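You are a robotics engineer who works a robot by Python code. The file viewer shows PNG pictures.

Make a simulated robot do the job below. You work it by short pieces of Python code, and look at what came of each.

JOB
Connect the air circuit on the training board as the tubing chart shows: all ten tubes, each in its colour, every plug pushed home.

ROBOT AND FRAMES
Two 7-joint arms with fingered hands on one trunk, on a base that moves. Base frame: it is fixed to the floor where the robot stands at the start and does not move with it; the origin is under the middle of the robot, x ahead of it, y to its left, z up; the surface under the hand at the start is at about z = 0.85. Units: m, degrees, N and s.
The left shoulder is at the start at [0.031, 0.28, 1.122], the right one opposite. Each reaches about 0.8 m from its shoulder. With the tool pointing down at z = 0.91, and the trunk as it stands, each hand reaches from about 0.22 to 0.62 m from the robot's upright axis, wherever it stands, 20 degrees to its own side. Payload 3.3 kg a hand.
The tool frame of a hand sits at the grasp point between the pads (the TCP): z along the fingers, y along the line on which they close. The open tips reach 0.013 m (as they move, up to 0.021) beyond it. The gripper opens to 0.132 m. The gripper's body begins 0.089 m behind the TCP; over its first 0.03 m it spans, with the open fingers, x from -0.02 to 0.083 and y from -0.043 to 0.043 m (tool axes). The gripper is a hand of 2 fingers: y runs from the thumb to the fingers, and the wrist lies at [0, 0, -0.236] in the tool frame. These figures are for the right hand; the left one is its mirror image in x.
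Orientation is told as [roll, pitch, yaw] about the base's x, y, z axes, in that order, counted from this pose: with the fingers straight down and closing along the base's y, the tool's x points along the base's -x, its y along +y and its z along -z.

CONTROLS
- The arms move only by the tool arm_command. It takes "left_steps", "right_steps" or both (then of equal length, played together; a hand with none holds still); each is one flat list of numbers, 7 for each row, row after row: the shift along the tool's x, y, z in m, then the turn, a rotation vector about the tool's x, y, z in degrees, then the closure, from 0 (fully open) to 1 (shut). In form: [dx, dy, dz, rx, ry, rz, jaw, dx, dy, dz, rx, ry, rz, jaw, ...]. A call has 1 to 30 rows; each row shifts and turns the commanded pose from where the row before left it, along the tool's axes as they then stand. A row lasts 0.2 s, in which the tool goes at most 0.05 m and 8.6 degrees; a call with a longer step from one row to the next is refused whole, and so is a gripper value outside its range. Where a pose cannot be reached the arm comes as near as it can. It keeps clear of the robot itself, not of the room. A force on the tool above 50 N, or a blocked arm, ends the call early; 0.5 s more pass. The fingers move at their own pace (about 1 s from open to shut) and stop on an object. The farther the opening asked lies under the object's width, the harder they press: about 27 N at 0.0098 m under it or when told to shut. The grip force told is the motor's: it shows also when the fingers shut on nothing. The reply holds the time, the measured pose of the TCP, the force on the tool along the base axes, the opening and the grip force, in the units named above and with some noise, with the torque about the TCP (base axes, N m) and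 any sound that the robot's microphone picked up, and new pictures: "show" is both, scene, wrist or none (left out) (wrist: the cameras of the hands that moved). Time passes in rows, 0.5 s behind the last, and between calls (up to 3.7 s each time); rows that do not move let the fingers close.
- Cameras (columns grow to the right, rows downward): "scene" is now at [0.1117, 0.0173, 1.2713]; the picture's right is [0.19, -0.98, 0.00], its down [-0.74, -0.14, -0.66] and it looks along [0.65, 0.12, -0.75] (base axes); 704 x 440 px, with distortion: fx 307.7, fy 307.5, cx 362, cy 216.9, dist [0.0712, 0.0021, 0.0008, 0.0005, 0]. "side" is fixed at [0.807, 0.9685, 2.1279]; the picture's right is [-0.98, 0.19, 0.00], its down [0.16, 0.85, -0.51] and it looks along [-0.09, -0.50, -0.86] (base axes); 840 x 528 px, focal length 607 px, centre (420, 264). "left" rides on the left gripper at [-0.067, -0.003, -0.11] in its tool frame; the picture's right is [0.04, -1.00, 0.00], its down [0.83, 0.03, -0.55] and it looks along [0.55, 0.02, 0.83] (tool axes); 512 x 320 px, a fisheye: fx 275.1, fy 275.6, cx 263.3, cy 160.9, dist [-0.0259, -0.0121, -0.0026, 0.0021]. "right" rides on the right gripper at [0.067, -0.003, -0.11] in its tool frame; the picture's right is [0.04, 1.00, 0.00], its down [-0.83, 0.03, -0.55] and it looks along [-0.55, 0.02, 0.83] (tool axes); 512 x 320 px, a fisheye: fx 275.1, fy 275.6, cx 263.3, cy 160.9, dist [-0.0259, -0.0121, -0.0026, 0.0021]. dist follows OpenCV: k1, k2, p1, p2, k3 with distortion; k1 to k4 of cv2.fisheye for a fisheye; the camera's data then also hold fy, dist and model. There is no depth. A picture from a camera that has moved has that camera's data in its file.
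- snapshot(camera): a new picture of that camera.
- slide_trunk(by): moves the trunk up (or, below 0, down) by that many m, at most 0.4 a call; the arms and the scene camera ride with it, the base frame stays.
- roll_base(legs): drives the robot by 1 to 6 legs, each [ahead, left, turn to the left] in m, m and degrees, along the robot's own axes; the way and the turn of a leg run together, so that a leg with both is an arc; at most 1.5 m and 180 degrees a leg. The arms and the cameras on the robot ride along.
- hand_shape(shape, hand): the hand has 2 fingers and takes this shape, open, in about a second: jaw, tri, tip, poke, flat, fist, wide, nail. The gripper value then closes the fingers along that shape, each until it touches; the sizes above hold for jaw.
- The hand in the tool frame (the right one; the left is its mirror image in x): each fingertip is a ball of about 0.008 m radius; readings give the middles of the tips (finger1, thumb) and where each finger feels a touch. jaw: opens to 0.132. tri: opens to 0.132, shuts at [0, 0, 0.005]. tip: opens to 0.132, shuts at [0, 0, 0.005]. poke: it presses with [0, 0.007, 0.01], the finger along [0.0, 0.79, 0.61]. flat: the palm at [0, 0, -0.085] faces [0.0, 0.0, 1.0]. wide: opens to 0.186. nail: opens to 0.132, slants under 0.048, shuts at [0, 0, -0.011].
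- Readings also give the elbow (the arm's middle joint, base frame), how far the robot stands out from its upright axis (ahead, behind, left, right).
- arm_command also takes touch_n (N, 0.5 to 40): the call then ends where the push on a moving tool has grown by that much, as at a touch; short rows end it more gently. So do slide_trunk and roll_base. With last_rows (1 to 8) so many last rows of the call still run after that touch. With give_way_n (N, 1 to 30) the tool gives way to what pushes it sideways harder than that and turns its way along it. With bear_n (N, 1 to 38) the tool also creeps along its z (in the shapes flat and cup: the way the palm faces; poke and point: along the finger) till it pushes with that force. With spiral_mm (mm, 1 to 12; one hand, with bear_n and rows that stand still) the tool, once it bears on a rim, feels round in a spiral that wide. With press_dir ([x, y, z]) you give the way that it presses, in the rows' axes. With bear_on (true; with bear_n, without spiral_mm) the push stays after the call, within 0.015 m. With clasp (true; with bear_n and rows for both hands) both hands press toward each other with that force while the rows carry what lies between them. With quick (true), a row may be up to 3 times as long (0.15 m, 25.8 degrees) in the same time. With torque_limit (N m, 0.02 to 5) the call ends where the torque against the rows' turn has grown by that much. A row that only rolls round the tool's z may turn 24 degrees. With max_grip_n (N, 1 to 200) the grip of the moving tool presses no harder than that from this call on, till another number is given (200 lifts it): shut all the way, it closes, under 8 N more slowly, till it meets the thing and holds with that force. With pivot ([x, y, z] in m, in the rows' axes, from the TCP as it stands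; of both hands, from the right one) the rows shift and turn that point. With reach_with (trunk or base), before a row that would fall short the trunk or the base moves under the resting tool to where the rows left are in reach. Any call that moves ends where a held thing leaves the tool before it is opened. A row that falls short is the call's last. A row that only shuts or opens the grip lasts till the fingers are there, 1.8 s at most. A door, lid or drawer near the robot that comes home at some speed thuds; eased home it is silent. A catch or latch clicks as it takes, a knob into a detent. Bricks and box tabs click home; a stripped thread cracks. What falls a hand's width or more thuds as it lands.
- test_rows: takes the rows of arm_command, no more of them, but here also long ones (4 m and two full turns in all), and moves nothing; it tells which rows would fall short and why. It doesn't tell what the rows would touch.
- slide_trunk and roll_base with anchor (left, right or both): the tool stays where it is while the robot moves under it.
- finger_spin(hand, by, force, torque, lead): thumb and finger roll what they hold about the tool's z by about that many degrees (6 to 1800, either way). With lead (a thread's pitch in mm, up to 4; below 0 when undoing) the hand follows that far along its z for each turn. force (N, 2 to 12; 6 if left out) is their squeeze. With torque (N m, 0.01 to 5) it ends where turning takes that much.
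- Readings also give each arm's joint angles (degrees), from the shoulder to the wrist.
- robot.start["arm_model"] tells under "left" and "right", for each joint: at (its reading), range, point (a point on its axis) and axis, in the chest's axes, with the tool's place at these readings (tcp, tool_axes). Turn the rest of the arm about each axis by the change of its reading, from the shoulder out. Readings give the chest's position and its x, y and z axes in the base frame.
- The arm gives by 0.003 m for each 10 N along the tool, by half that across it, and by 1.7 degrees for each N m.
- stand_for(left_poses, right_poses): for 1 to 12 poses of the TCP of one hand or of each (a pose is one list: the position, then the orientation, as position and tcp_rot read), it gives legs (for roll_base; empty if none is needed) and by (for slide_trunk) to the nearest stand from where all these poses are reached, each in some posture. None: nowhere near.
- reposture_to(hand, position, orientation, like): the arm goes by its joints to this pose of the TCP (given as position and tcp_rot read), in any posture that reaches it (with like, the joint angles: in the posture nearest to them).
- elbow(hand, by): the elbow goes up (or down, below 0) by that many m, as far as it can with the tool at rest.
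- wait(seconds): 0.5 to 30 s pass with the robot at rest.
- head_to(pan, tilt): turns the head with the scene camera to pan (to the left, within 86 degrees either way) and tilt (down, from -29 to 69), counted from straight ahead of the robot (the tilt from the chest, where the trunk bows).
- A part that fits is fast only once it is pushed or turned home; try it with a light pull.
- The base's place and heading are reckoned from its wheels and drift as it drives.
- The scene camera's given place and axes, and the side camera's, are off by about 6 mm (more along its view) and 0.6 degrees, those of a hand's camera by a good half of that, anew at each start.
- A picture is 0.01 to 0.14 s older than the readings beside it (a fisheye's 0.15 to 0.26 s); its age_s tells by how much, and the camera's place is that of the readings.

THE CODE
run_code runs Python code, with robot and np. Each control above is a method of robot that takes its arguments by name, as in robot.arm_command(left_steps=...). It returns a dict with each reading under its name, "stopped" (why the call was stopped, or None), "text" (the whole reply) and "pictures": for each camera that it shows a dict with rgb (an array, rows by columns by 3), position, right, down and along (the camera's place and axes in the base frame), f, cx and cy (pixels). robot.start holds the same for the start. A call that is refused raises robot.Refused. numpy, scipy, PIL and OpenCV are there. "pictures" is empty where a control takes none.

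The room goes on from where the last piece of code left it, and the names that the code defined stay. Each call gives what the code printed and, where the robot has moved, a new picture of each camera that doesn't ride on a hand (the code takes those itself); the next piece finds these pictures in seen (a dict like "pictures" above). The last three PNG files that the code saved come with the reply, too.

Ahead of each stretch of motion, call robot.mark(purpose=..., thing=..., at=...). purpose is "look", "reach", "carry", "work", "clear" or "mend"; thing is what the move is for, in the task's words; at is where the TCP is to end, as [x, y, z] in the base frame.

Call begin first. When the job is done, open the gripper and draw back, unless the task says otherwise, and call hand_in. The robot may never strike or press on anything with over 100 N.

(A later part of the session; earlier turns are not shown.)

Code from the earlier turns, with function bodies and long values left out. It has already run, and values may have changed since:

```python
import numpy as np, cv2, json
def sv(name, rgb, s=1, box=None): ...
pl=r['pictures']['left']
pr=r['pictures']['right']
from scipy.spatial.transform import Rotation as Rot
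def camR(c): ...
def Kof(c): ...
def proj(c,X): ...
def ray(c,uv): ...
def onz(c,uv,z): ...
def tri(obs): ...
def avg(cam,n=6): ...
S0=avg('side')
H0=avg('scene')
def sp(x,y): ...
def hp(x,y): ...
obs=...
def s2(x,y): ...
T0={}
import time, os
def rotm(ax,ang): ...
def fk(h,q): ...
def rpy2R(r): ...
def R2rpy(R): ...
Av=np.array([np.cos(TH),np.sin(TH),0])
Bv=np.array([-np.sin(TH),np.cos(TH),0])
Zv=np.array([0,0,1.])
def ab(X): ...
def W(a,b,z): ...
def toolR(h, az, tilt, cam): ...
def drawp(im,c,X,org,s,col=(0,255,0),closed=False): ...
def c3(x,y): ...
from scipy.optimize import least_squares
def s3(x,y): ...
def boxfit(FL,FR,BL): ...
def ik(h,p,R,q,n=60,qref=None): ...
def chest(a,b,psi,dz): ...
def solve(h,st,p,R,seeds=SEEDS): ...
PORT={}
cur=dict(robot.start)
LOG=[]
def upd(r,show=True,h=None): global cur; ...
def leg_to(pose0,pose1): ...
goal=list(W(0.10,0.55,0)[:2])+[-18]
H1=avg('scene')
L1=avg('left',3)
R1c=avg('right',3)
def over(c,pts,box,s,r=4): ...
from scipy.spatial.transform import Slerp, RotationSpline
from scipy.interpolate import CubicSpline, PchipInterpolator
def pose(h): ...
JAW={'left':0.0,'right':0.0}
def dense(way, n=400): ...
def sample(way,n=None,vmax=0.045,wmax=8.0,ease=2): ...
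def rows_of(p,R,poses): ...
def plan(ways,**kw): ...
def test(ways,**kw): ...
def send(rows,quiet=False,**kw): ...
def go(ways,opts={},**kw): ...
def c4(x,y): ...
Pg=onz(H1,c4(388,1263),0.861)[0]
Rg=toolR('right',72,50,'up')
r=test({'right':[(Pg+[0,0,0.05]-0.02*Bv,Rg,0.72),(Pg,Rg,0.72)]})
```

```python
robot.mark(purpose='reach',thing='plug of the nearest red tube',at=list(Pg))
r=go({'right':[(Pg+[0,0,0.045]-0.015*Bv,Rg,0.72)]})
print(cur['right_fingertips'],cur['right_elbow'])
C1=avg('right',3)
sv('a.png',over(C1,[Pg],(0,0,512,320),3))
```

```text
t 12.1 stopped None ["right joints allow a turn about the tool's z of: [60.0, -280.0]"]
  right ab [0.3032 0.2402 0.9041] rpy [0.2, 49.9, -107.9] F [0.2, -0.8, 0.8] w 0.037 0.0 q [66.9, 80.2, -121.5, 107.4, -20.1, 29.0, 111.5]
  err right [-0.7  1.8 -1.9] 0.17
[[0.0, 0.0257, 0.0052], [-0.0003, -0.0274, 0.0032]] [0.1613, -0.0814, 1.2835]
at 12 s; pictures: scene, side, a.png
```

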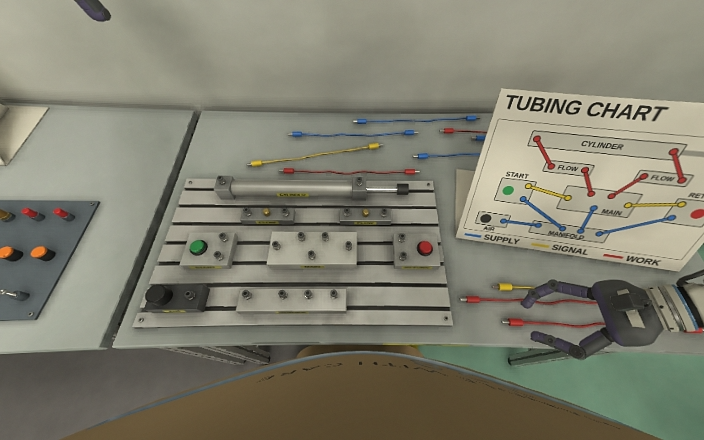

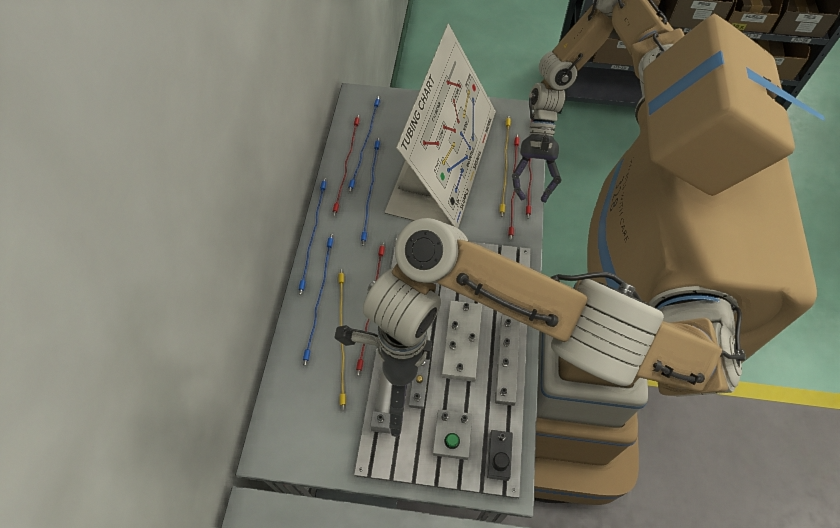

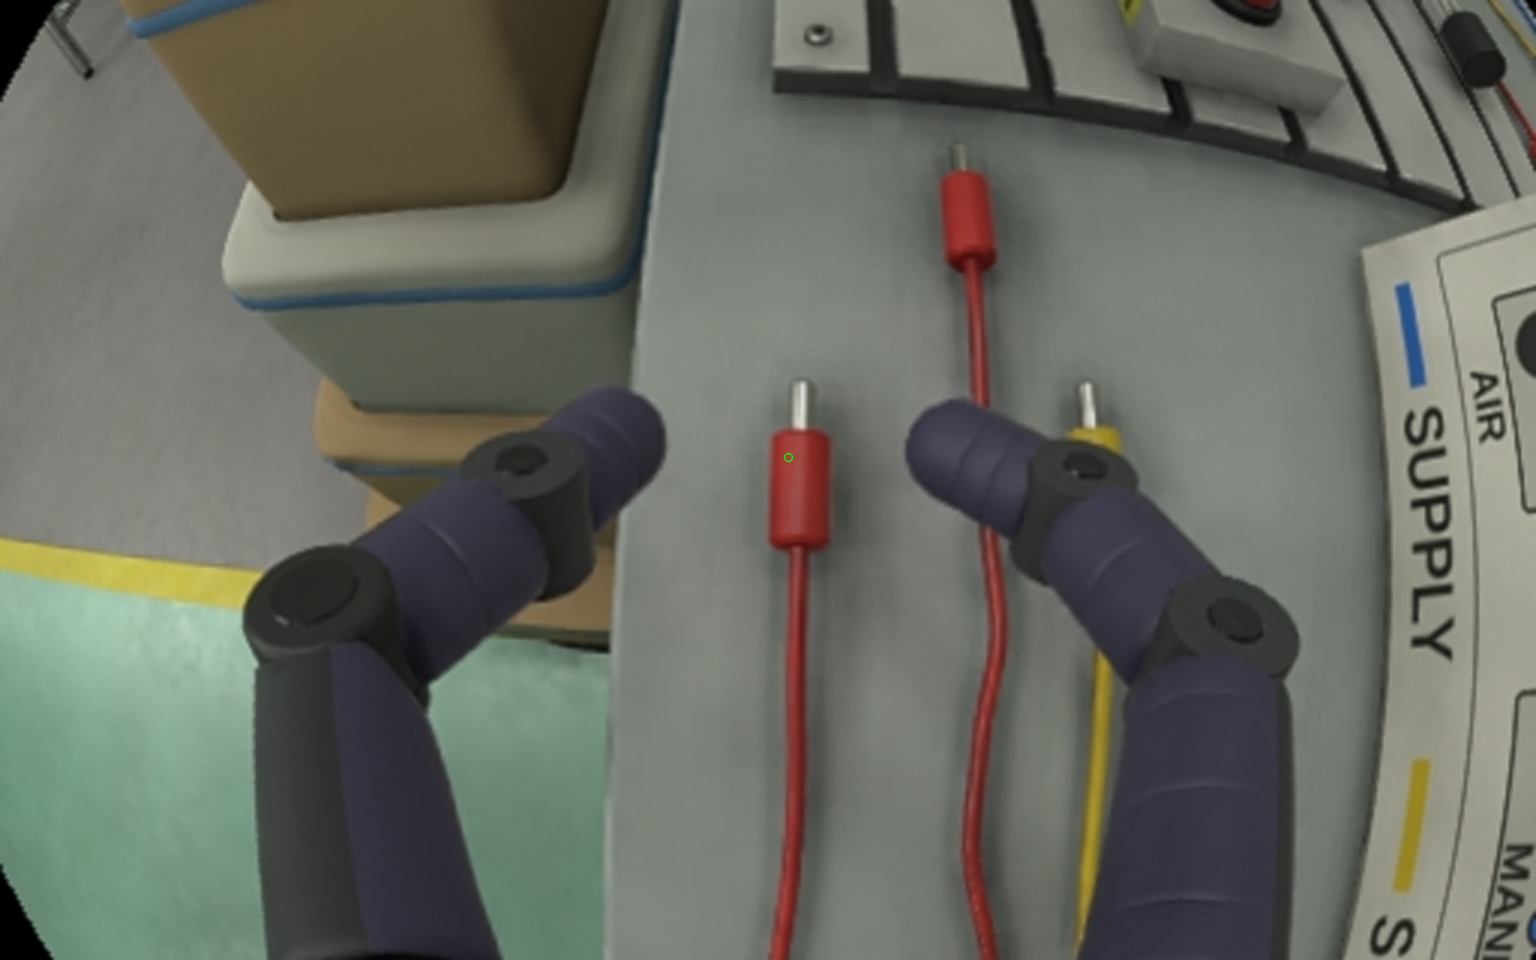

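```python
from scipy.ndimage import map_coordinates, gaussian_filter
def tag(p,h):
    p=dict(p); p['hand']=h; p['tp'],p['tR']=pose(h); p['tips']=np.array(cur[h+'_fingertips']); p['time']=cur['time']; return p
C1=tag(C1,'right')
st0=robot.start
def tag0(p,h,rd):
    p=dict(p); p['hand']=h; p['tp']=np.array(rd[h+'_position']); p['tR']=rpy2R(rd[h+'_tcp_rot']); p['tips']=np.array(rd[h+'_fingertips']); return p
pr=tag0(pr,'right',st0); pl=tag0(pl,'left',st0); R1c=tag0(R1c,'right',LOG[2]); L1=tag0(L1,'left',LOG[2])
for c in (pr,R1c,C1,pl,L1):
    print(c['hand'],c['tR'].T@(c['position']-c['tp']),(camR(c)@c['tR']).round(4).tolist())
def sphere_outline(c,X,r,n=60):
    v=X-c['position']; D=np.linalg.norm(v); v/=D; e1=np.cross(v,c['down']); e1/=np.linalg.norm(e1); e2=np.cross(v,e1)
    t=np.linspace(0,2*np.pi,n); s=r/D
    return c['position']+D*(np.sqrt(1-s*s)*v+s*(np.outer(np.cos(t),e1)+np.outer(np.sin(t),e2)))
ims=[]
for c in (R1c,C1,L1):
    row=[]
    for tp in c['tips']:
        X=c['tp']+c['tR']@tp; u=proj(c,X)[0].round().astype(int); box=(u[0]-35,u[1]-35,u[0]+35,u[1]+35)
        im=over(c,[X],box,7); drawp(im,c,sphere_outline(c,X,0.008),box[:2],7); row.append(im)
    ims.append(np.vstack(row))
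sv('a.png',np.hstack(ims))
```

```text
right [ 0.068  -0.0028 -0.1077] [[0.0402, 0.9992, -0.0001], [-0.8312, 0.0334, -0.555], [-0.5545, 0.0224, 0.8319]]
right [ 0.0664 -0.0014 -0.1082] [[0.0399, 0.9992, -0.0006], [-0.8326, 0.033, -0.553], [-0.5525, 0.0225, 0.8332]]
right [ 0.0675 -0.0023 -0.1113] [[0.0393, 0.9992, 0.0002], [-0.8331, 0.0329, -0.5522], [-0.5518, 0.0215, 0.8337]]
left [-0.0646 -0.0021 -0.1111] [[0.0407, -0.9992, 0.0014], [0.8336, 0.0332, -0.5513], [0.5508, 0.0236, 0.8343]]
left [-0.0664 -0.003  -0.1101] [[0.0394, -0.9992, 0.0014], [0.8332, 0.0321, -0.5521], [0.5516, 0.0229, 0.8338]]
at 12 s; pictures: a.png
```

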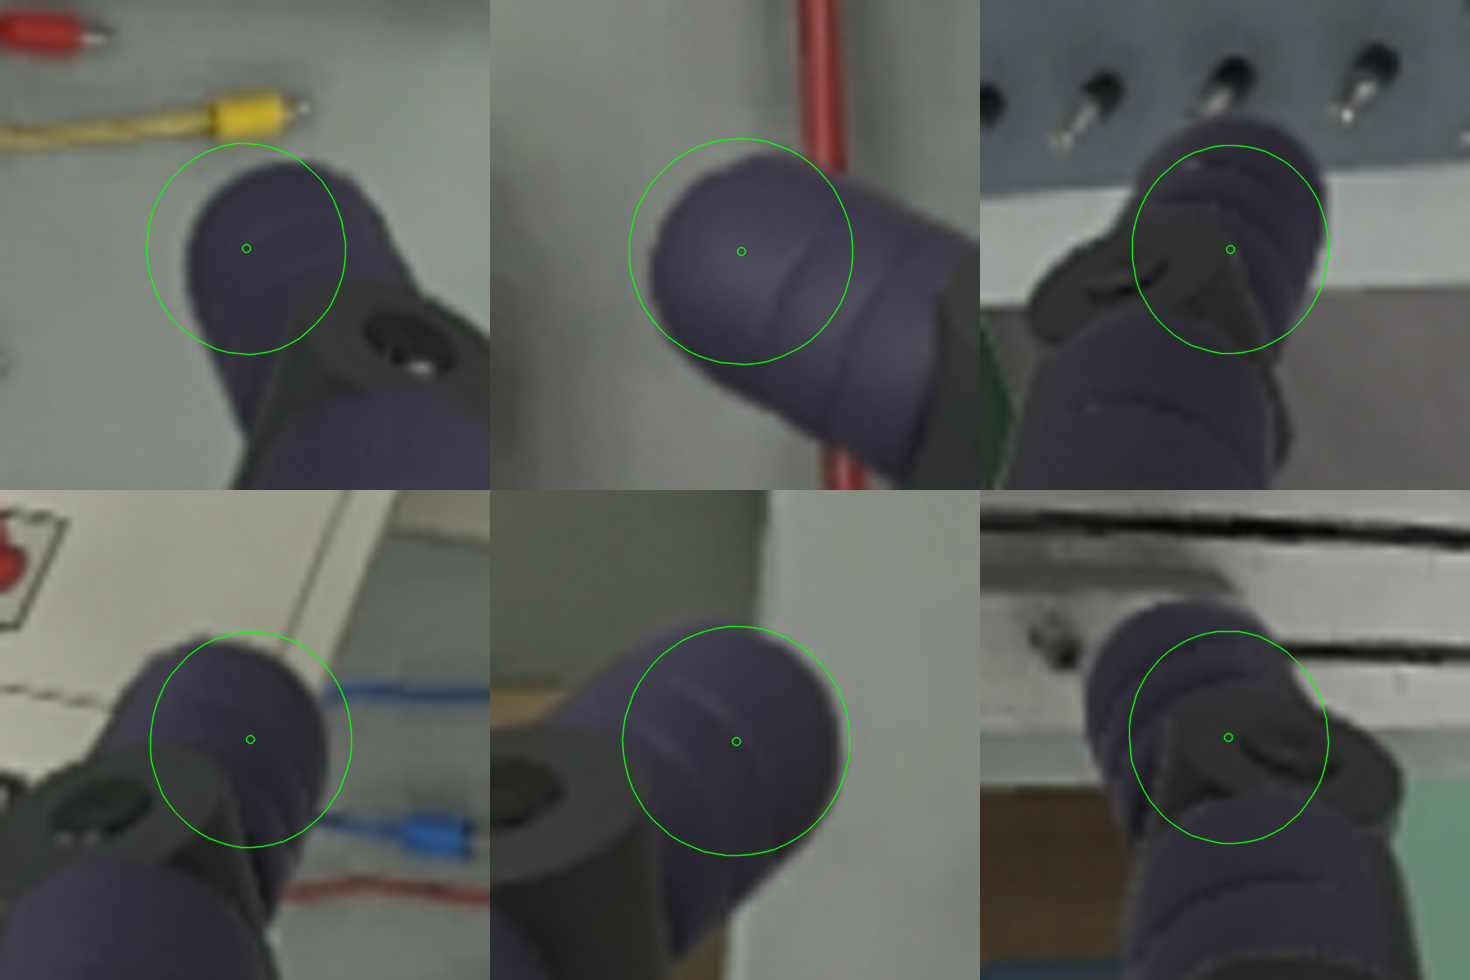

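```python
L2=tag(avg('left',3),'left'); print(L1['position'],L2['position'],L1['along'],L2['along'],L2['tR'].T@(L2['position']-L2['tp']))
OFFS={'left':[],'right':[]}
def addoff(c): OFFS[c['hand']].append((c['tR'].T@(c['position']-c['tp']),camR(c)@c['tR']))
for c in (pr,R1c,C1,pl,L1,L2): addoff(c)
NOM={}
def renom():
    Rr=Rot.from_matrix([o[1] for o in OFFS['right']]).mean().as_matrix(); Rl=Rot.from_matrix([o[1] for o in OFFS['left']]).mean().as_matrix()
    NOM['right']=(np.array([0.067,-0.003,-0.11]),Rr); NOM['left']=(np.array([-0.067,-0.003,-0.11]),Rl)
renom()
def toolcam(c,h,par):
    # camera in the tool frame with mount correction par (3 shift, 3 rotvec in tool axes)
    o,R=NOM[h]; R=R@Rot.from_rotvec(par[3:]).as_matrix().T
    d=dict(c); d['position']=o+par[:3]; d['right'],d['down'],d['along']=R; return d
def tip_edges(c,h,i,span=75):
    tc=toolcam(c,h,MNT[h]); X=c['tips'][i]; u0=proj(tc,X)[0]; rad=np.linalg.norm(proj(tc,sphere_outline(tc,X,0.008))-u0,axis=1).mean()
    w=abs(X[1]); slant=np.radians(np.interp(w,[0.008,0.027,0.074],[50,42,10]))
    dirv=np.array([0,-np.sign(X[1])*np.sin(slant),np.cos(slant)]); du=proj(tc,X+0.003*dirv)[0]-u0; a0=np.arctan2(du[1],du[0])
    g=c['rgb'][...,1].astype(float); out=[]
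    for a_ in a0+np.radians(np.linspace(-span,span,25)):
        rs=np.arange(rad-7,rad+7,0.1); pts=u0+np.outer(rs,[np.cos(a_),np.sin(a_)])
        v=map_coordinates(g,[pts[:,1],pts[:,0]],order=3); dv=gaussian_filter(np.gradient(v),3); k=np.argmax(dv)
        if dv[k]>1.0: out.append(pts[k])
    return np.array(out)
MNT={'left':np.zeros(6),'right':np.zeros(6)}
def fit_mount(h,cs,rfix=None):
    for it in range(2):
        E=[(c,i,tip_edges(c,h,i)) for c in cs for i in (0,1)]
        def f(p):
            res=[]
            for c,i,e in E:
                tc=toolcam(c,h,p[:6]); v=c['tips'][i]-tc['position']; d=ray(tc,e)
                res.append((np.linalg.norm(np.cross(d,v),axis=1)-p[6])/0.0003)
            return np.r_[np.concatenate(res)/3,p[:3]/0.003,p[3:6]/np.radians(0.3),(p[6]-(rfix or 0.008))/(0.00001 if rfix else 0.0005)]
        r=least_squares(f,np.r_[MNT[h],0.008],loss='soft_l1',x_scale=0.001); MNT[h]=r.x[:6]
    print(h,r.x[:3]*1000,np.degrees(r.x[3:6]),r.x[6],np.std(r.fun)*0.9); return r.x[6]
rb=fit_mount('right',[pr,R1c,C1]); fit_mount('left',[pl,L1],rb)
ims=[]
for c in (R1c,C1,L1):
    row=[]; tc=toolcam(c,c['hand'],MNT[c['hand']])
    for X in c['tips']:
        u=proj(tc,X)[0].round().astype(int); box=(u[0]-35,u[1]-35,u[0]+35,u[1]+35)
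        im=over(tc,[X],box,7); drawp(im,tc,sphere_outline(tc,X,rb),box[:2],7); row.append(im)
    ims.append(np.vstack(row))
sv('a.png',np.hstack(ims))
```

```text
[0.8337 0.6522 1.3881] [0.8339 0.6508 1.3894] [-0.5062  0.1845 -0.8424] [-0.5076  0.1884 -0.8408] [-0.0667 -0.0018 -0.1106]
right [-2.3832 -1.1291  7.1132] [-0.4753  0.0068 -0.4807] 0.008102600807335884 0.7094020190167413
left [ 0.8677 -1.7431 -4.2198] [0.0172 0.046  0.0129] 0.008102900648034938 0.45347037386423356
at 12 s; pictures: a.png
```

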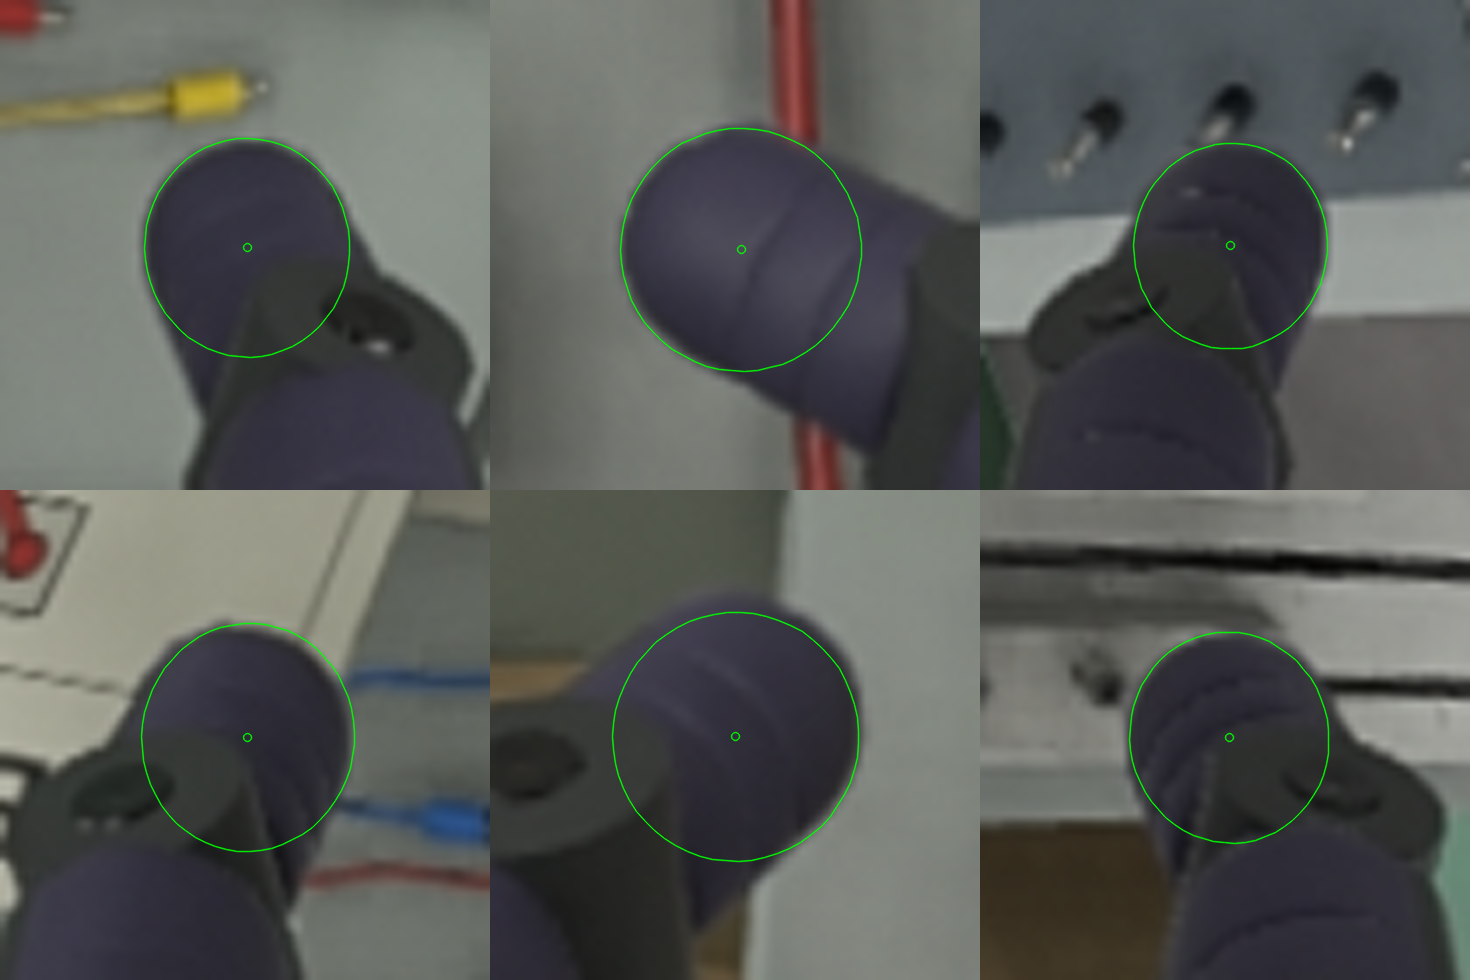

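```python
def fixcam(c):
    # hand picture -> calibrated camera; tool pose taken from the camera's given pose
    h=c['hand']; o,R=NOM[h]; tR=camR(c).T@R; tp=c['position']-tR@o
    tc=toolcam(c,h,MNT[h]); d=dict(c); d['raw']=c; d['tp'],d['tR']=tp,tR
    d['position']=tp+tR@tc['position']; d['right'],d['down'],d['along']=camR(tc)@tR.T; return d
def shot(h,n=2):
    c=tag(avg(h,n),h); addoff(c); return fixcam(c)
def chroma(rgb,col):
    f=rgb.astype(float); R,G,B=f[...,0],f[...,1],f[...,2]
    return {'red':R-(G+B)/2,'yellow':(R+G)/2-B,'blue':B-(R+G*0.3)/1.3}[col]
def basis(u):
    e1=np.cross(u,[0.3,0.5,0.81]); e1/=np.linalg.norm(e1); return e1,np.cross(u,e1)
def circ(X,u,r,n=40):
    e1,e2=basis(u); t=np.linspace(0,2*np.pi,n); return X+r*(np.outer(np.cos(t),e1)+np.outer(np.sin(t),e2))
from scipy.spatial import ConvexHull
PL=dict(r=0.006,L=0.024,rs=0.002,Ls=0.012)
def hull(c,X,u,r,L):
    pts=proj(c,np.vstack([circ(X+u*L/2,u,r)[:-1],circ(X-u*L/2,u,r)[:-1]])); H=ConvexHull(pts); return pts[H.vertices],H.equations
def plug_edges(c,X,u,col,rng=4,r=None,L=None):
    r=r or PL['r']; L=L or PL['L']
    m=chroma(c['rgb'],col); V,eq=hull(c,X,u,r,L); V2=np.vstack([V,V[:1]]); seg=np.diff(V2,axis=0); ln=np.linalg.norm(seg,axis=1); cs=np.r_[0,np.cumsum(ln)]
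    ax=proj(c,[X-u*(L/2),X-u*(L/2+0.012),X+u*L/2,X+u*(L/2+0.012)]); sc=c['f']/np.linalg.norm(X-c['position']); out=[]
    def dseg(p,a,b):
        t=np.clip((p-a)@(b-a)/((b-a)@(b-a)+1e-9),0,1); return np.linalg.norm(p-a-t*(b-a))
    ins=map_coordinates(m,proj(c,X)[0][::-1,None],order=1)[0]
    for s in np.arange(0,cs[-1],1.0):
        i=np.searchsorted(cs,s,'right')-1; p=V2[i]+seg[i]*(s-cs[i])/ln[i]; nrm=np.array([seg[i,1],-seg[i,0]])/ln[i]
        if dseg(p,ax[0],ax[1])<0.003*sc or dseg(p,ax[2],ax[3])<0.0025*sc: continue
        ts=np.arange(-rng,rng+.01,0.2); q=p+np.outer(ts,nrm); v=map_coordinates(m,[q[:,1],q[:,0]],order=3,prefilter=False)
        dv=-np.gradient(v); k=np.argmax(dv)
        if k in(0,len(ts)-1) or v[0]-v[-1]<0.3*ins: continue
        w=np.maximum(dv-0.5*dv[k],0)*(np.abs(ts-ts[k])<1.6); out.append(p+nrm*(w@ts)/w.sum())
    return np.array(out)
def sdist(c,X,u,e,r,L):
    V,eq=hull(c,X,u,r,L); return (e@eq[:,:2].T+eq[:,2]).max(1)
def fit_plug(cs,X,u,col,z=None,flat=False,dims=False,prior=None,rngs=(6,3,2),quiet=False):
    X=np.array(X,float); u=np.array(u,float); u/=np.linalg.norm(u); r,L=PL['r'],PL['L']
    for rng in rngs:
        E=[plug_edges(c,X,u,col,rng,r,L) for c in cs]; e1,e2=basis(u)
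        def un(p):
            v=u+p[3]*e1+p[4]*e2; return X+p[:3]*0.01,v/np.linalg.norm(v),r+(p[5]*0.01 if dims else 0),L+(p[6]*0.01 if dims else 0)
        def f(p):
            x,v,rr,LL=un(p); res=[sdist(c,x,v,e,rr,LL)/0.5 for c,e in zip(cs,E) if len(e)]
            ex=[p[:3]*0.1,p[3:5]*0.5,p[5:]*0.1]
            if z is not None: ex.append([(x[2]-z)/0.00005])
            if flat: ex.append([v[2]/0.002])
            if prior is not None: ex.append(np.atleast_1d(prior(x,v)))
            return np.concatenate(res+ex)
        s=least_squares(f,np.zeros(7),loss='soft_l1',diff_step=None); X,u,r,L=un(s.x)
    n=sum(len(e) for e in E)
    if not quiet: print('plug',ab(X),'dir',ab(u).round(3),'r,L',round(r,5),round(L,5),'n',n,'rms px',round(np.sqrt(np.mean(s.fun[:n]**2))*0.5,2))
    return X,u
def draw_plug(im,c,X,u,org,s,col=(0,255,0)):
    V,_=hull(c,X,u,PL['r'],PL['L']); cv2.polylines(im,[(((V-org+.5)*s-.5)).round().astype(np.int32)],True,col,1,cv2.LINE_AA)
    V,_=hull(c,X+u*(PL['L']+PL['Ls'])/2,u,PL['rs'],PL['Ls']); cv2.polylines(im,[(((V-org+.5)*s-.5)).round().astype(np.int32)],True,col,1,cv2.LINE_AA)
def zoom(c,X,half=45,s=8,plugs=(),pts=()):
    q=proj(c,X)[0].round().astype(int); H_,W_=c['rgb'].shape[:2]
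    x0=int(np.clip(q[0]-half,0,W_-2*half)); y0=int(np.clip(q[1]-half,0,H_-2*half)); box=(x0,y0,x0+2*half,y0+2*half)
    im=over(c,list(pts),box,s)
    for x,u in plugs: draw_plug(im,c,x,u,np.array(box[:2]),s)
    return im
C1f=fixcam(C1)
for z in (0.852,0.856,0.860):
    X=onz(C1f,(800/3-.33,488/3-.33),z)[0]
    X,u=fit_plug([C1f],X,Bv,'red',z=z,flat=True,dims=True)
sv('a.png',zoom(C1f,X,45,12,[(X,u)]))
```

```text
plug [0.3076 0.2508 0.852 ] dir [-0.002  1.    -0.   ] r,L 0.00634 0.0232 n 95 rms px 0.16
plug [0.3074 0.2497 0.856 ] dir [-0.002  1.    -0.   ] r,L 0.00619 0.02266 n 95 rms px 0.16
plug [0.3072 0.2486 0.86  ] dir [-0.003  1.    -0.   ] r,L 0.00605 0.02208 n 95 rms px 0.16
at 12 s; pictures: a.png
```

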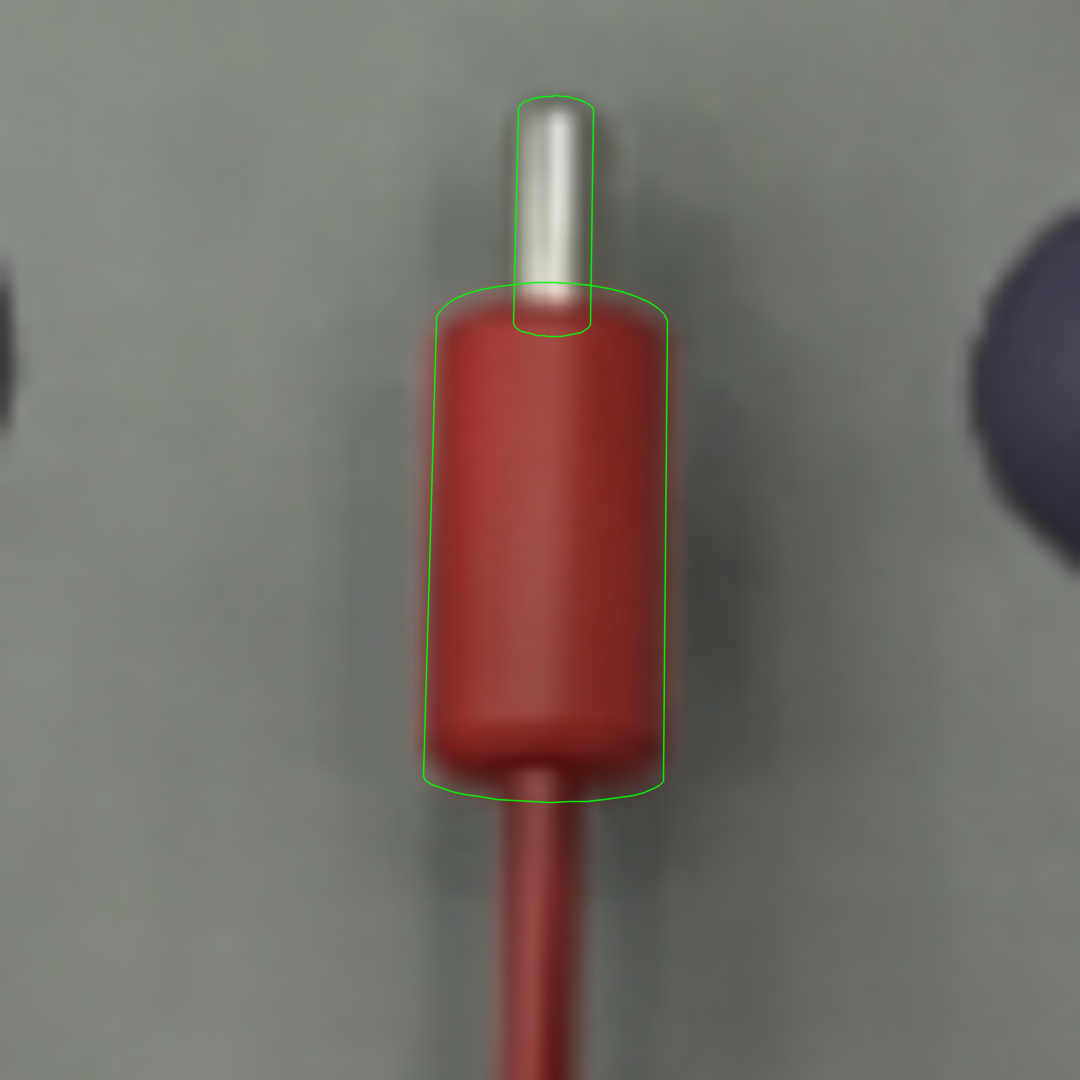

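```python
PL.update(r=0.006,L=0.022,Ls=0.013)
def dark_center(c,u,rad=2.2,it=4):
    g=cv2.GaussianBlur(c['rgb'].astype(np.float32).mean(2),(0,0),0.6); u=np.array(u,float)
    yy,xx=np.mgrid[-rad-1:rad+1.01:0.25,-rad-1:rad+1.01:0.25]
    for _ in range(it):
        v=map_coordinates(g,[u[1]+yy,u[0]+xx],order=1); m=np.hypot(xx,yy)<=rad
        w=np.maximum(np.percentile(v[m],55)-v,0)*m; u=u+np.array([(w*xx).sum(),(w*yy).sum()])/w.sum()
    return u
def h1(x,y): return (130+(x+.5)/5-.5,160+(y+.5)/5-.5)
o1={'AIR':(290,668),'M1':(578,666),'M2':(764,667),'M3':(894,666),'M4':(1024,666),'Sn':(436,470),'Sf':(460,378),'VL':(729,420),'VP':(910,467),'VA':(858,374),'VB':(980,374),'VR':(1098,421),'Rn':(1375,473),'Rf':(1369,381),'FLl':(581,248),'FLr':(776,248),'FRl':(1088,254),'FRr':(1277,255),'CL':(450,88),'CR':(1151,96)}
OBS=[]  # (camkey, pointname, uv, sigma)
CAMS={'S0':(S0,'side',None),'H0':(H0,'head',0),'H1':(H1,'head',1),'pl':(pl,'left',0),'pr':(pr,'right',0),'L1':(L1,'left',1),'R1c':(R1c,'right',1),'C1':(C1,'right',1)}
for k,(a_,b_) in obs.items():
    OBS.append(('S0',k,dark_center(S0,sp(*a_),1.8),0.4)); OBS.append(('H0',k,dark_center(H0,hp(*b_),1.8),0.5))
OBS+= [('S0','FLr',dark_center(S0,sp(609,641),1.8),0.4),('S0','CL',dark_center(S0,sp(442,868),1.8),0.4)]
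for k,u in o1.items(): OBS.append(('H1',k,dark_center(H1,h1(*u),2.0),0.3))
PTS={k:PORT[k].copy() for k in PORT}
sh=W(-0.005,0.009,0)
for k,(A,B) in T0.items():
    col={'R':'red','Y':'yellow','B':'blue'}[k[0]]; d=(B-A)/np.linalg.norm(B-A)
    for e,X,u in (('r',A,-d),('l',B,d)):
        PTS[k+e]=X.copy()
        for ck,(c,ty,stn) in CAMS.items():
            cc=fixcam(c) if ty in('left','right') else c
            Xg=X+(sh if stn==1 else 0)+np.array([0,0,-0.002]); q=proj(cc,Xg)[0]; Hh,Ww=cc['rgb'].shape[:2]
            if (Xg-cc['position'])@cc['along']<0.05 or not(12<q[0]<Ww-12 and 8<q[1]<Hh-8): continue
            m=chroma(cc['rgb'],col); mk=(m>(45 if col!='blue' else 35)).astype(np.uint8); sc=cc['f']/np.linalg.norm(Xg-cc['position'])
            dt=cv2.distanceTransform(mk,cv2.DIST_L2,5); dt=cv2.GaussianBlur(dt,(0,0),0.004*sc); R_=int(0.016*sc)+2
            x0,y0=max(0,int(q[0])-R_),max(0,int(q[1])-R_); sub=dt[y0:y0+2*R_+1,x0:x0+2*R_+1]
            if sub.max()<0.002*sc: continue
            iy,ix=np.unravel_index(sub.argmax(),sub.shape); Xi=onz(cc,(x0+ix,y0+iy),0.86)[0]
            try:
                Xf,uf=fit_plug([cc],Xi,u,col,z=0.86,flat=True,rngs=(3,2,2),quiet=True)
                if len(plug_edges(cc,Xf,uf,col,2))>0.035*sc: OBS.append((ck,k+e,proj(cc,Xf)[0],0.4))
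            except Exception as ex: pass
print([(o[0],o[1]) for o in OBS if o[1] not in PORT])
MN={'head':np.zeros(6),'side':np.zeros(6)}; DR={0:np.zeros(3),1:np.zeros(3)}
def applym(c,ty,par,dr=None):
    if ty in('left','right'):
        o,R=NOM[ty]; tR=camR(c).T@R; tp=c['position']-tR@o; tc=toolcam(c,ty,par); pos=tp+tR@tc['position']; Rm=camR(tc)@tR.T
    else:
        Rm=camR(c); pos=c['position']+Rm.T@par[:3]; Rm=Rot.from_rotvec(par[3:]).as_matrix().T@Rm
    if dr is not None:
        Rz=rotm(Zv,dr[2]); ctr=W(0.45,0.62,0); pos=Rz@(pos-ctr)+ctr+[dr[0],dr[1],0]; Rm=Rm@Rz.T
    d=dict(c); d['position']=pos; d['right'],d['down'],d['along']=Rm; return d
TIPE={h:[(c,i,tip_edges(c,h,i)) for c in cs for i in(0,1) if not(c is C1 and i==1)] for h,cs in (('right',[pr,R1c,C1]),('left',[pl,L1]))}
def BA(verbose=True):
    names=[n for n in PTS if sum(o[1]==n for o in OBS)>=2]; ix={n:i for i,n in enumerate(names)}; sts=[s for s in DR if s!=1]; cks=list(CAMS)
    grp={ck:[o for o in OBS if o[0]==ck and o[1] in ix] for ck in cks}
    x0=np.r_[MNT['left'],MNT['right'],MN['head'],MN['side'],np.concatenate([DR[s] for s in sts]),np.concatenate([PTS[n] for n in names]),np.zeros(6*len(cks))]
    n0=24+3*len(sts); n1=n0+3*len(names)
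    def f(x,rep=False):
        par=dict(zip(('left','right','head','side'),x[:24].reshape(4,6))); dr=dict(zip(sts,x[24:n0].reshape(-1,3))); P_=x[n0:n1].reshape(-1,3); J=x[n1:].reshape(-1,6); res=[]
        for j,ck in enumerate(cks):
            c,ty,stn=CAMS[ck]; g=grp[ck]
            res.append(J[j,:3]/0.0005); res.append(J[j,3:]/np.radians(0.05))
            if not g: continue
            cc=applym(c,ty,par[ty]+J[j],dr.get(stn)); e=proj(cc,P_[[ix[o[1]] for o in g]])-np.array([o[2] for o in g])
            res.append((e/np.array([o[3] for o in g])[:,None]).ravel())
            if rep: print(ck,len(g),'rms',np.sqrt((e**2).mean()).round(2),[(o[1],ee.round(1).tolist()) for o,ee in zip(g,e) if np.abs(ee).max()>1.2])
        for h in('left','right'):
            for c,i,e in TIPE[h]:
                tc=toolcam(c,h,par[h]); res.append((np.linalg.norm(np.cross(ray(tc,e),c['tips'][i]-tc['position']),axis=1)-0.0081)/0.0009)
            res+= [par[h][:3]/0.004,par[h][3:]/np.radians(0.35)]
        for t in('head','side'): res+=[par[t][:3]/0.007,par[t][3:]/np.radians(0.6)]
        for s in sts: res.append(dr[s]/[0.02,0.02,0.02])
        zs=P_[[ix[n] for n in names if n[:2] in T0 and n not in PORT],2]; res.append((zs-zs.mean())/0.0003)
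        return np.concatenate(res)
    s=least_squares(f,x0,loss='soft_l1',x_scale=0.001,max_nfev=25); x=s.x
    MNT['left'],MNT['right'],MN['head'],MN['side']=x[:24].reshape(4,6).copy()
    for k,d in zip(sts,x[24:n0].reshape(-1,3)): DR[k]=d.copy()
    for n,p in zip(names,x[n0:n1].reshape(-1,3)): PTS[n]=p.copy()
    if verbose:
        f(x,True)
        for k,v in {**MNT,**MN}.items(): print(k,(v[:3]*1000).round(1),np.degrees(v[3:]).round(2))
        print(DR)
        for n in names: print(n,ab(PTS[n]))
t=time.time(); BA(); print(time.time()-t)
```

```text
[('S0', 'R1r'), ('H0', 'R1r'), ('H0', 'R1l'), ('H1', 'R1l'), ('pl', 'R1l'), ('pr', 'R1l'), ('L1', 'R1l'), ('C1', 'R1l'), ('S0', 'R2r'), ('H0', 'R2r'), ('H1', 'R2r'), ('S0', 'R2l'), ('H0', 'R2l'), ('H1', 'R2l'), ('pl', 'R2l'), ('pr', 'R2l'), ('L1', 'R2l'), ('C1', 'R2l'), ('S0', 'Y1r'), ('H0', 'Y1r'), ('H1', 'Y1r'), ('S0', 'Y1l'), ('H0', 'Y1l'), ('H1', 'Y1l'), ('pl', 'Y1l'), ('pr', 'Y1l'), ('L1', 'Y1l'), ('S0', 'R3r'), ('H0', 'R3r'), ('H1', 'R3r'), ('R1c', 'R3r'), ('S0', 'R3l'), ('H0', 'R3l'), ('H1', 'R3l'), ('pr', 'R3l'), ('R1c', 'R3l'), ('S0', 'Y2r'), ('H0', 'Y2r'), ('H1', 'Y2r'), ('R1c', 'Y2r'), ('S0', 'Y2l'), ('H0', 'Y2l'), ('H1', 'Y2l'), ('pr', 'Y2l'), ('R1c', 'Y2l'), ('S0', 'B1r'), ('H1', 'B1r'), ('R1c', 'B1r'), ('S0', 'B1l'), ('H0', 'B1l'), ('H1', 'B1l'), ('R1c', 'B1l'), ('S0', 'B2r'), ('H1', 'B2r'), ('R1c', 'B2r'), ('S0', 'B2l'), ('H0', 'B2l'), ('H1', 'B2l'), ('R1c', 'B2l'), ('S0', 'B3r'), ('S0', 'B3l'), ('H1', 'B3l'), ('R1c', 'B3l'), ('S0', 'B4r'), ('S0', 'B4l'), ('H1', 'B4l'), ('R1c', 'B4l'), ('S0', 'R4r'), ('S0', 'R4l'), ('H1', 'R4l'), ('R1c', 'R4l')]
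S0 36 rms 0.33 [('Y1l', [0.1, 1.6])]
H0 30 rms 0.33 [('Sn', [0.2, 1.7])]
H1 36 rms 0.21 [('R1l', [-1.3, -0.1])]
pl 3 rms 0.29 []
pr 5 rms 0.15 []
L1 3 rms 0.23 []
R1c 11 rms 0.09 []
C1 2 rms 0.09 []
left [ 0.7 -3.  -4.1] [-0.33  0.14  0.2 ]
right [-2.3  0.3  7.4] [-0.1  -0.04 -0.15]
head [-3.4 -3.3  1.8] [-0.34  0.29 -0.59]
side [0.6 5.9 3.4] [-0.2  0.1 -0.5]
{0: array([0.0017, 0.0042, 0.0036]), 1: array([0., 0., 0.])}
AIR [0.3395 0.8408 0.9086]
M1 [0.3421 0.7452 0.8996]
M2 [0.3426 0.6803 0.8993]
M3 [0.3429 0.6333 0.8992]
M4 [0.3433 0.5863 0.8996]
Sn [0.4176 0.8136 0.9008]
Sf [0.458  0.8142 0.8987]
VL [0.4393 0.7059 0.9015]
VP [0.4188 0.6338 0.9029]
VA [0.4589 0.6583 0.9031]
VB [0.4578 0.6108 0.9069]
VR [0.4395 0.562  0.9034]
Rn [0.4202 0.4539 0.8998]
Rf [0.4606 0.4536 0.8972]
FLl [0.5207 0.7802 0.8938]
FRl [0.5226 0.568  0.8932]
FRr [0.5218 0.4886 0.8958]
CR [0.5883 0.5427 0.9155]
FLr [0.5209 0.7006 0.8957]
CL [0.5858 0.8408 0.9171]
R1r [ 0.3087 -0.0469  0.857 ]
R1l [0.307  0.2492 0.857 ]
R2r [0.3494 0.0236 0.8569]
R2l [0.3469 0.3188 0.8571]
Y1r [ 0.3774 -0.0432  0.8569]
Y1l [0.3729 0.2526 0.857 ]
R3r [0.6567 0.42   0.857 ]
R3l [0.6552 0.7154 0.857 ]
Y2r [0.7391 0.5075 0.857 ]
Y2l [0.6768 0.7969 0.857 ]
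B1r [0.7866 0.4136 0.857 ]
B1l [0.7761 0.7091 0.857 ]
B2r [0.8402 0.2439 0.857 ]
B2l [0.8266 0.5385 0.8571]
B3l [0.707  0.3843 0.857 ]
B4l [0.7679 0.228  0.857 ]
R4l [0.7933 0.3088 0.857 ]
29.647807598114014
at 12 s; pictures: none, as the robot has not moved
```

```python
PL.update(r=0.00615,L=0.0225,Ls=0.013)
ZP=0.857
TP={}
def truepose(h):
    c=robot.snapshot(camera=h)['pictures'][h]; o,R=NOM[h]; tR=camR(c).T@R; return c['position']-tR@o,tR
def pose(h): return truepose(h)
C1f=fixcam(C1)
X,u=fit_plug([C1f],PTS['R1l'],Bv,'red',z=ZP,flat=True)
def grasp_pose(h,X,u,zball,tilt=50):
    R=toolR(h,np.degrees(np.arctan2(u[1],u[0])),tilt,'up'); b=np.array([X[0],X[1],zball]); return b-R@np.array([0,-0.0005,0.005]),R
p1,Rg=grasp_pose('right',X,u,0.863)
r=go({'right':[(p1,Rg,0.82)]},vmax=0.02)
print(cur['right_fingertips'])
C2=shot('right'); X2,u2=fit_plug([C2],X,u,'red',z=ZP,flat=True); fit_plug([C1f,C2],X,u,'red',flat=True,dims=True)
print('plug in tool',C2['tR'].T@(X2-C2['tp']),'balls',ab(C2['tp']+C2['tips']@C2['tR'].T))
sv('a.png',zoom(C2,X,70,7,[(X2,u2)],C2['tp']+C2['tips']@C2['tR'].T))
```

```text
plug [0.3073 0.2495 0.857 ] dir [-0.004  1.    -0.   ] r,L 0.00615 0.0225 n 95 rms px 0.16
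t 13.4 stopped None ["right joints allow a turn about the tool's z of: [60.0, -290.0]"]
  right ab [0.309  0.2456 0.865 ] rpy [0.0, 50.1, -108.0] F [-0.2, 0.1, 0.3] w 0.0223 0.1 q [59.4, 72.4, -121.6, 99.0, -12.1, 30.3, 112.1]
  err right [ 0.3  0.4 -1.4] 0.22
[[0.0001, 0.0169, 0.0053], [-0.0007, -0.0203, 0.0029]]
plug [0.3068 0.2497 0.857 ] dir [-0.01  1.   -0.  ] r,L 0.00615 0.0225 n 124 rms px 0.49
plug [0.3067 0.2461 0.8682] dir [-0.009  1.    -0.   ] r,L 0.00564 0.0207 n 210 rms px 0.4
plug in tool [-0.0036 -0.0013  0.0078] balls [[0.325  0.2502 0.8615]
 [0.2878 0.2478 0.8624]]
at 13 s; pictures: scene, side, a.png
```

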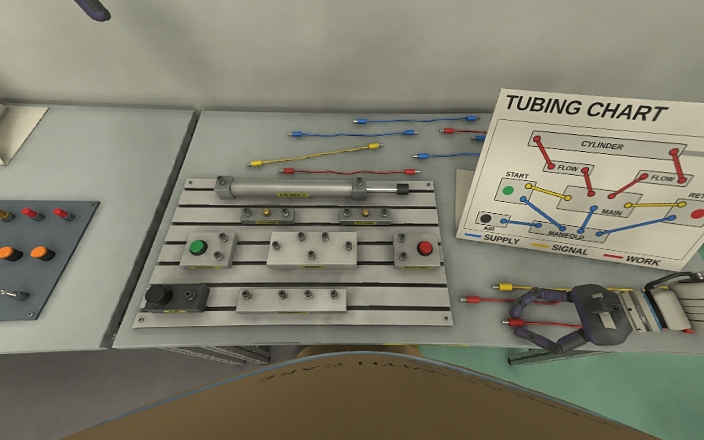

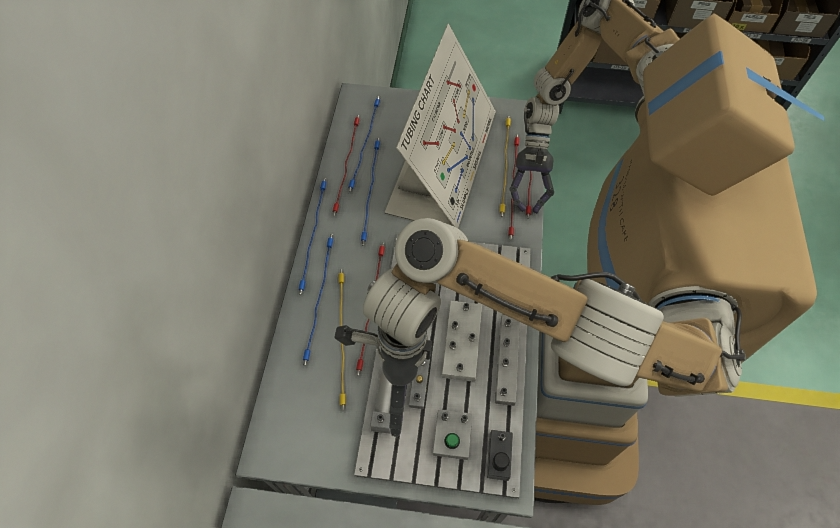

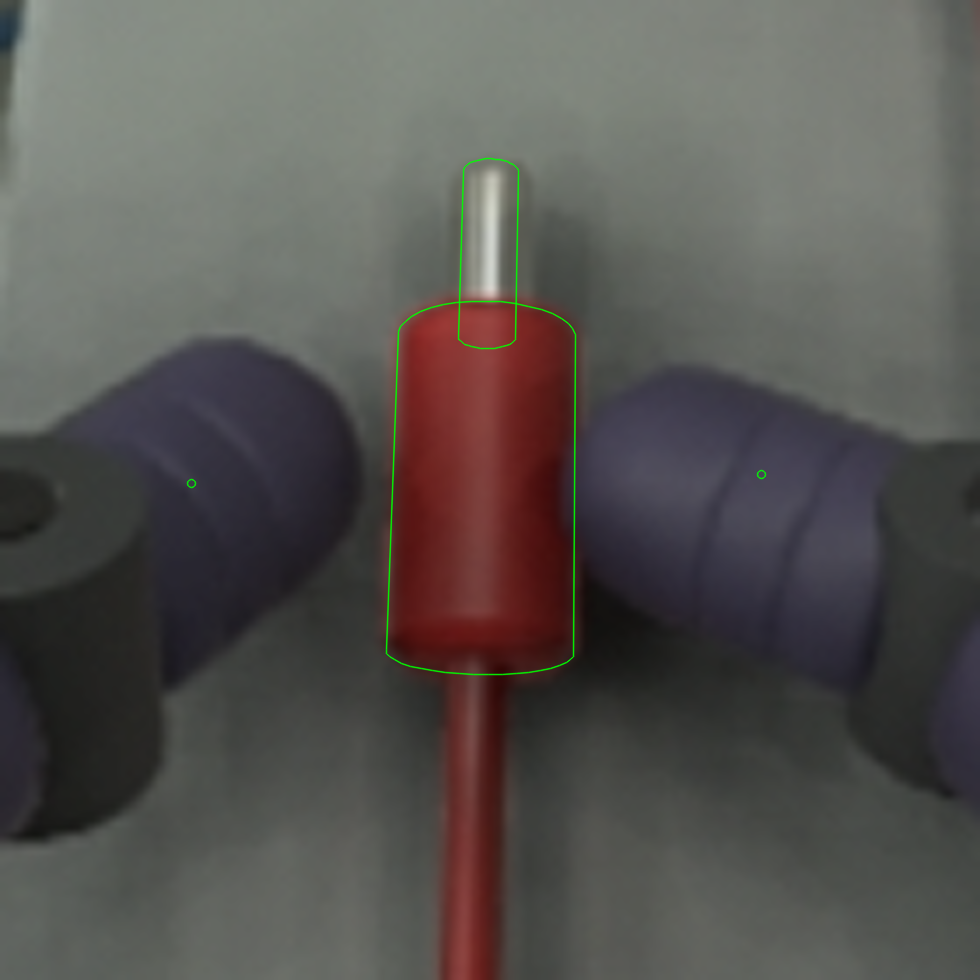

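```python
r=robot.snapshot(camera='right'); print(r['pictures']['right']['age_s'])
C3=shot('right'); print(ab(C2['tp']),ab(C3['tp']))
X2,u2=fit_plug([C3],X,u,'red',z=ZP,flat=True)
sv('a.png',np.hstack([zoom(c,X,100,4,[(X2,u2)],c['tp']+c['tips']@c['tR'].T) for c in (C2,C3)]))
print(LOG[-1]['text'])
```

```text
0.181
[0.3081 0.246  0.8648] [0.3081 0.246  0.8648]
plug [0.3068 0.2498 0.857 ] dir [-0.007  1.    -0.   ] r,L 0.00615 0.0225 n 122 rms px 0.47
time: 13.4
left_position: [0.7729, 0.6727, 1.2777]
left_tcp_rot: [0.1, -1.0, -17.9]
left_contact_force: [-0.2, -0.4, 0.0]
left_torque: [-0.02, -0.02, 0.0]
left_grip_width: 0.1319
left_finger_force: 0.1
left_shape: jaw
left_fingertips: [[0.0, 0.0736, 0.0051], [-0.0002, -0.0752, 0.0048]]
left_joint angles: [144.4, 18.2, -145.5, 69.4, -83.3, 56.7, -151.2]
left_elbow: [0.5622, 0.7529, 1.5374]
right_position: [0.3698, 0.1381, 0.865]
right_tcp_rot: [0.0, 50.1, -108.0]
right_contact_force: [-0.2, 0.1, 0.3]
right_torque: [-0.01, 0.02, -0.02]
right_grip_width: 0.0223
right_finger_force: 0.1
right_shape: jaw
right_fingertips: [[0.0001, 0.0169, 0.0053], [-0.0007, -0.0203, 0.0029]]
right_joint angles: [59.4, 72.4, -121.6, 99.0, -12.1, 30.3, 112.1]
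right_elbow: [0.192, -0.0783, 1.256]
right joints allow a turn about the tool's z of: [60.0, -290.0]
trunk travel left (down, up): [-0.604, 0.157]
robot x, y, heading: [0.2561, 0.4805, -17.8]
stands out: [0.52, 0.306, 0.427, 0.618]
chest position: [0.2612, 0.4756, 1.325]
chest axes: [[0.9519, -0.3063, -0.0074], [0.3063, 0.9519, 0.001], [0.0067, -0.0032, 1.0]]
head pan, tilt: [0.0, 60.0]
at 13 s; pictures: a.png
```

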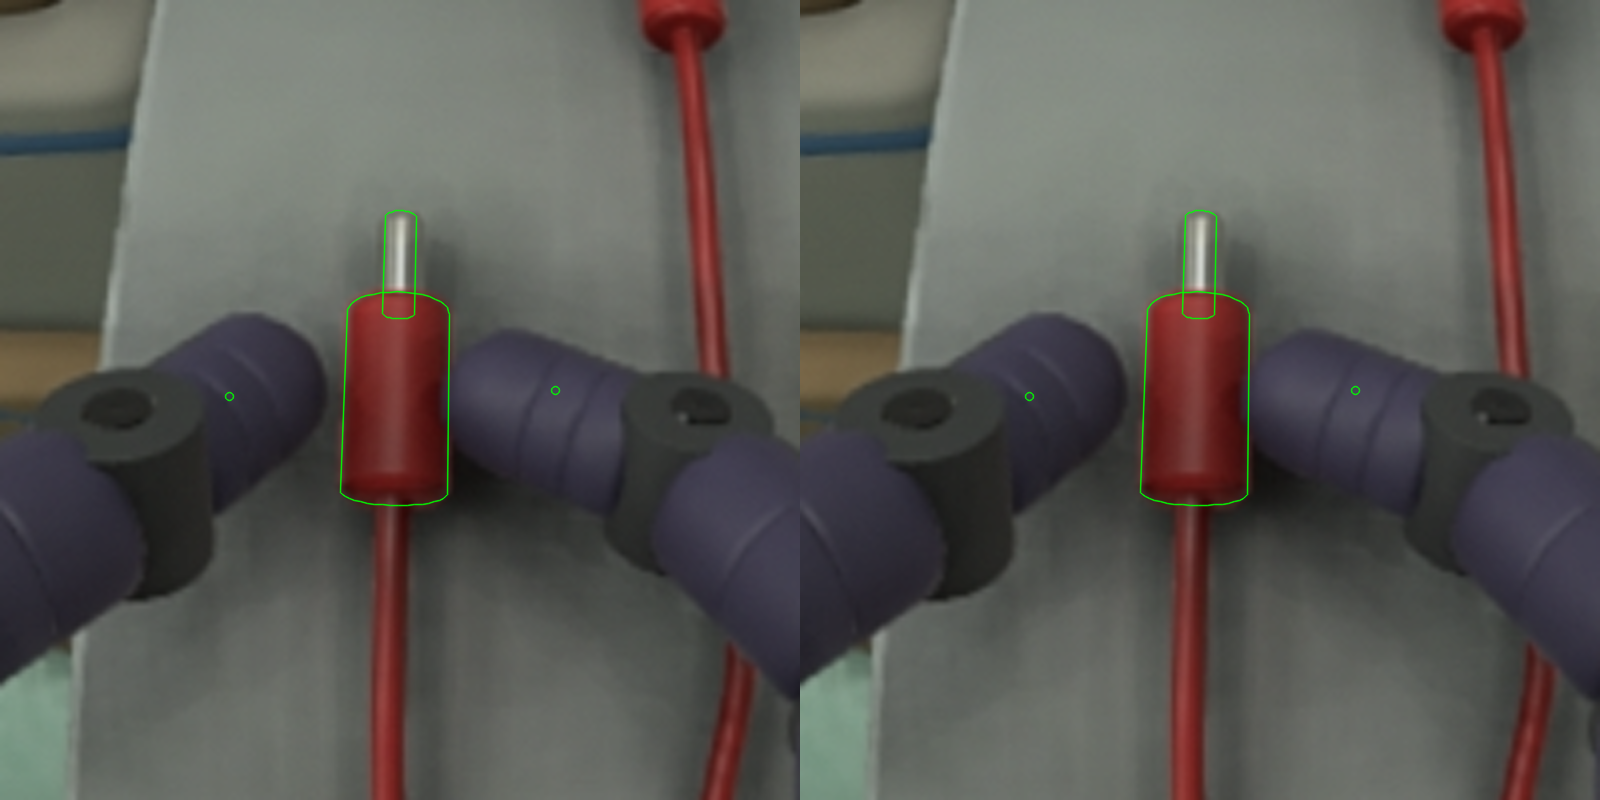

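```python
r=upd(robot.wait(seconds=0.5),h='right'); print(cur['right_fingertips'])
C3=shot('right'); print(ab(C2['tp']),ab(C3['tp']))
X2,u2=fit_plug([C3],X,u,'red',z=ZP,flat=True)
sv('a.png',np.hstack([zoom(c,X,100,4,[(X2,u2)],c['tp']+c['tips']@c['tR'].T) for c in (C2,C3)]))
```

```text
t 13.9 stopped None []
  right ab [0.309  0.2456 0.8652] rpy [0.0, 50.1, -108.0] F [-0.9, 0.3, -0.5] w 0.0239 0.0 q [59.4, 72.5, -121.6, 99.1, -12.1, 30.2, 112.1]
[[-0.0002, 0.0196, 0.0054], [0.0, -0.02, 0.005]]
[0.3081 0.246  0.8648] [0.3081 0.246  0.8649]
plug [0.3067 0.2499 0.857 ] dir [-0.007  1.    -0.   ] r,L 0.00615 0.0225 n 124 rms px 0.27
at 14 s; pictures: scene, side, a.png
```

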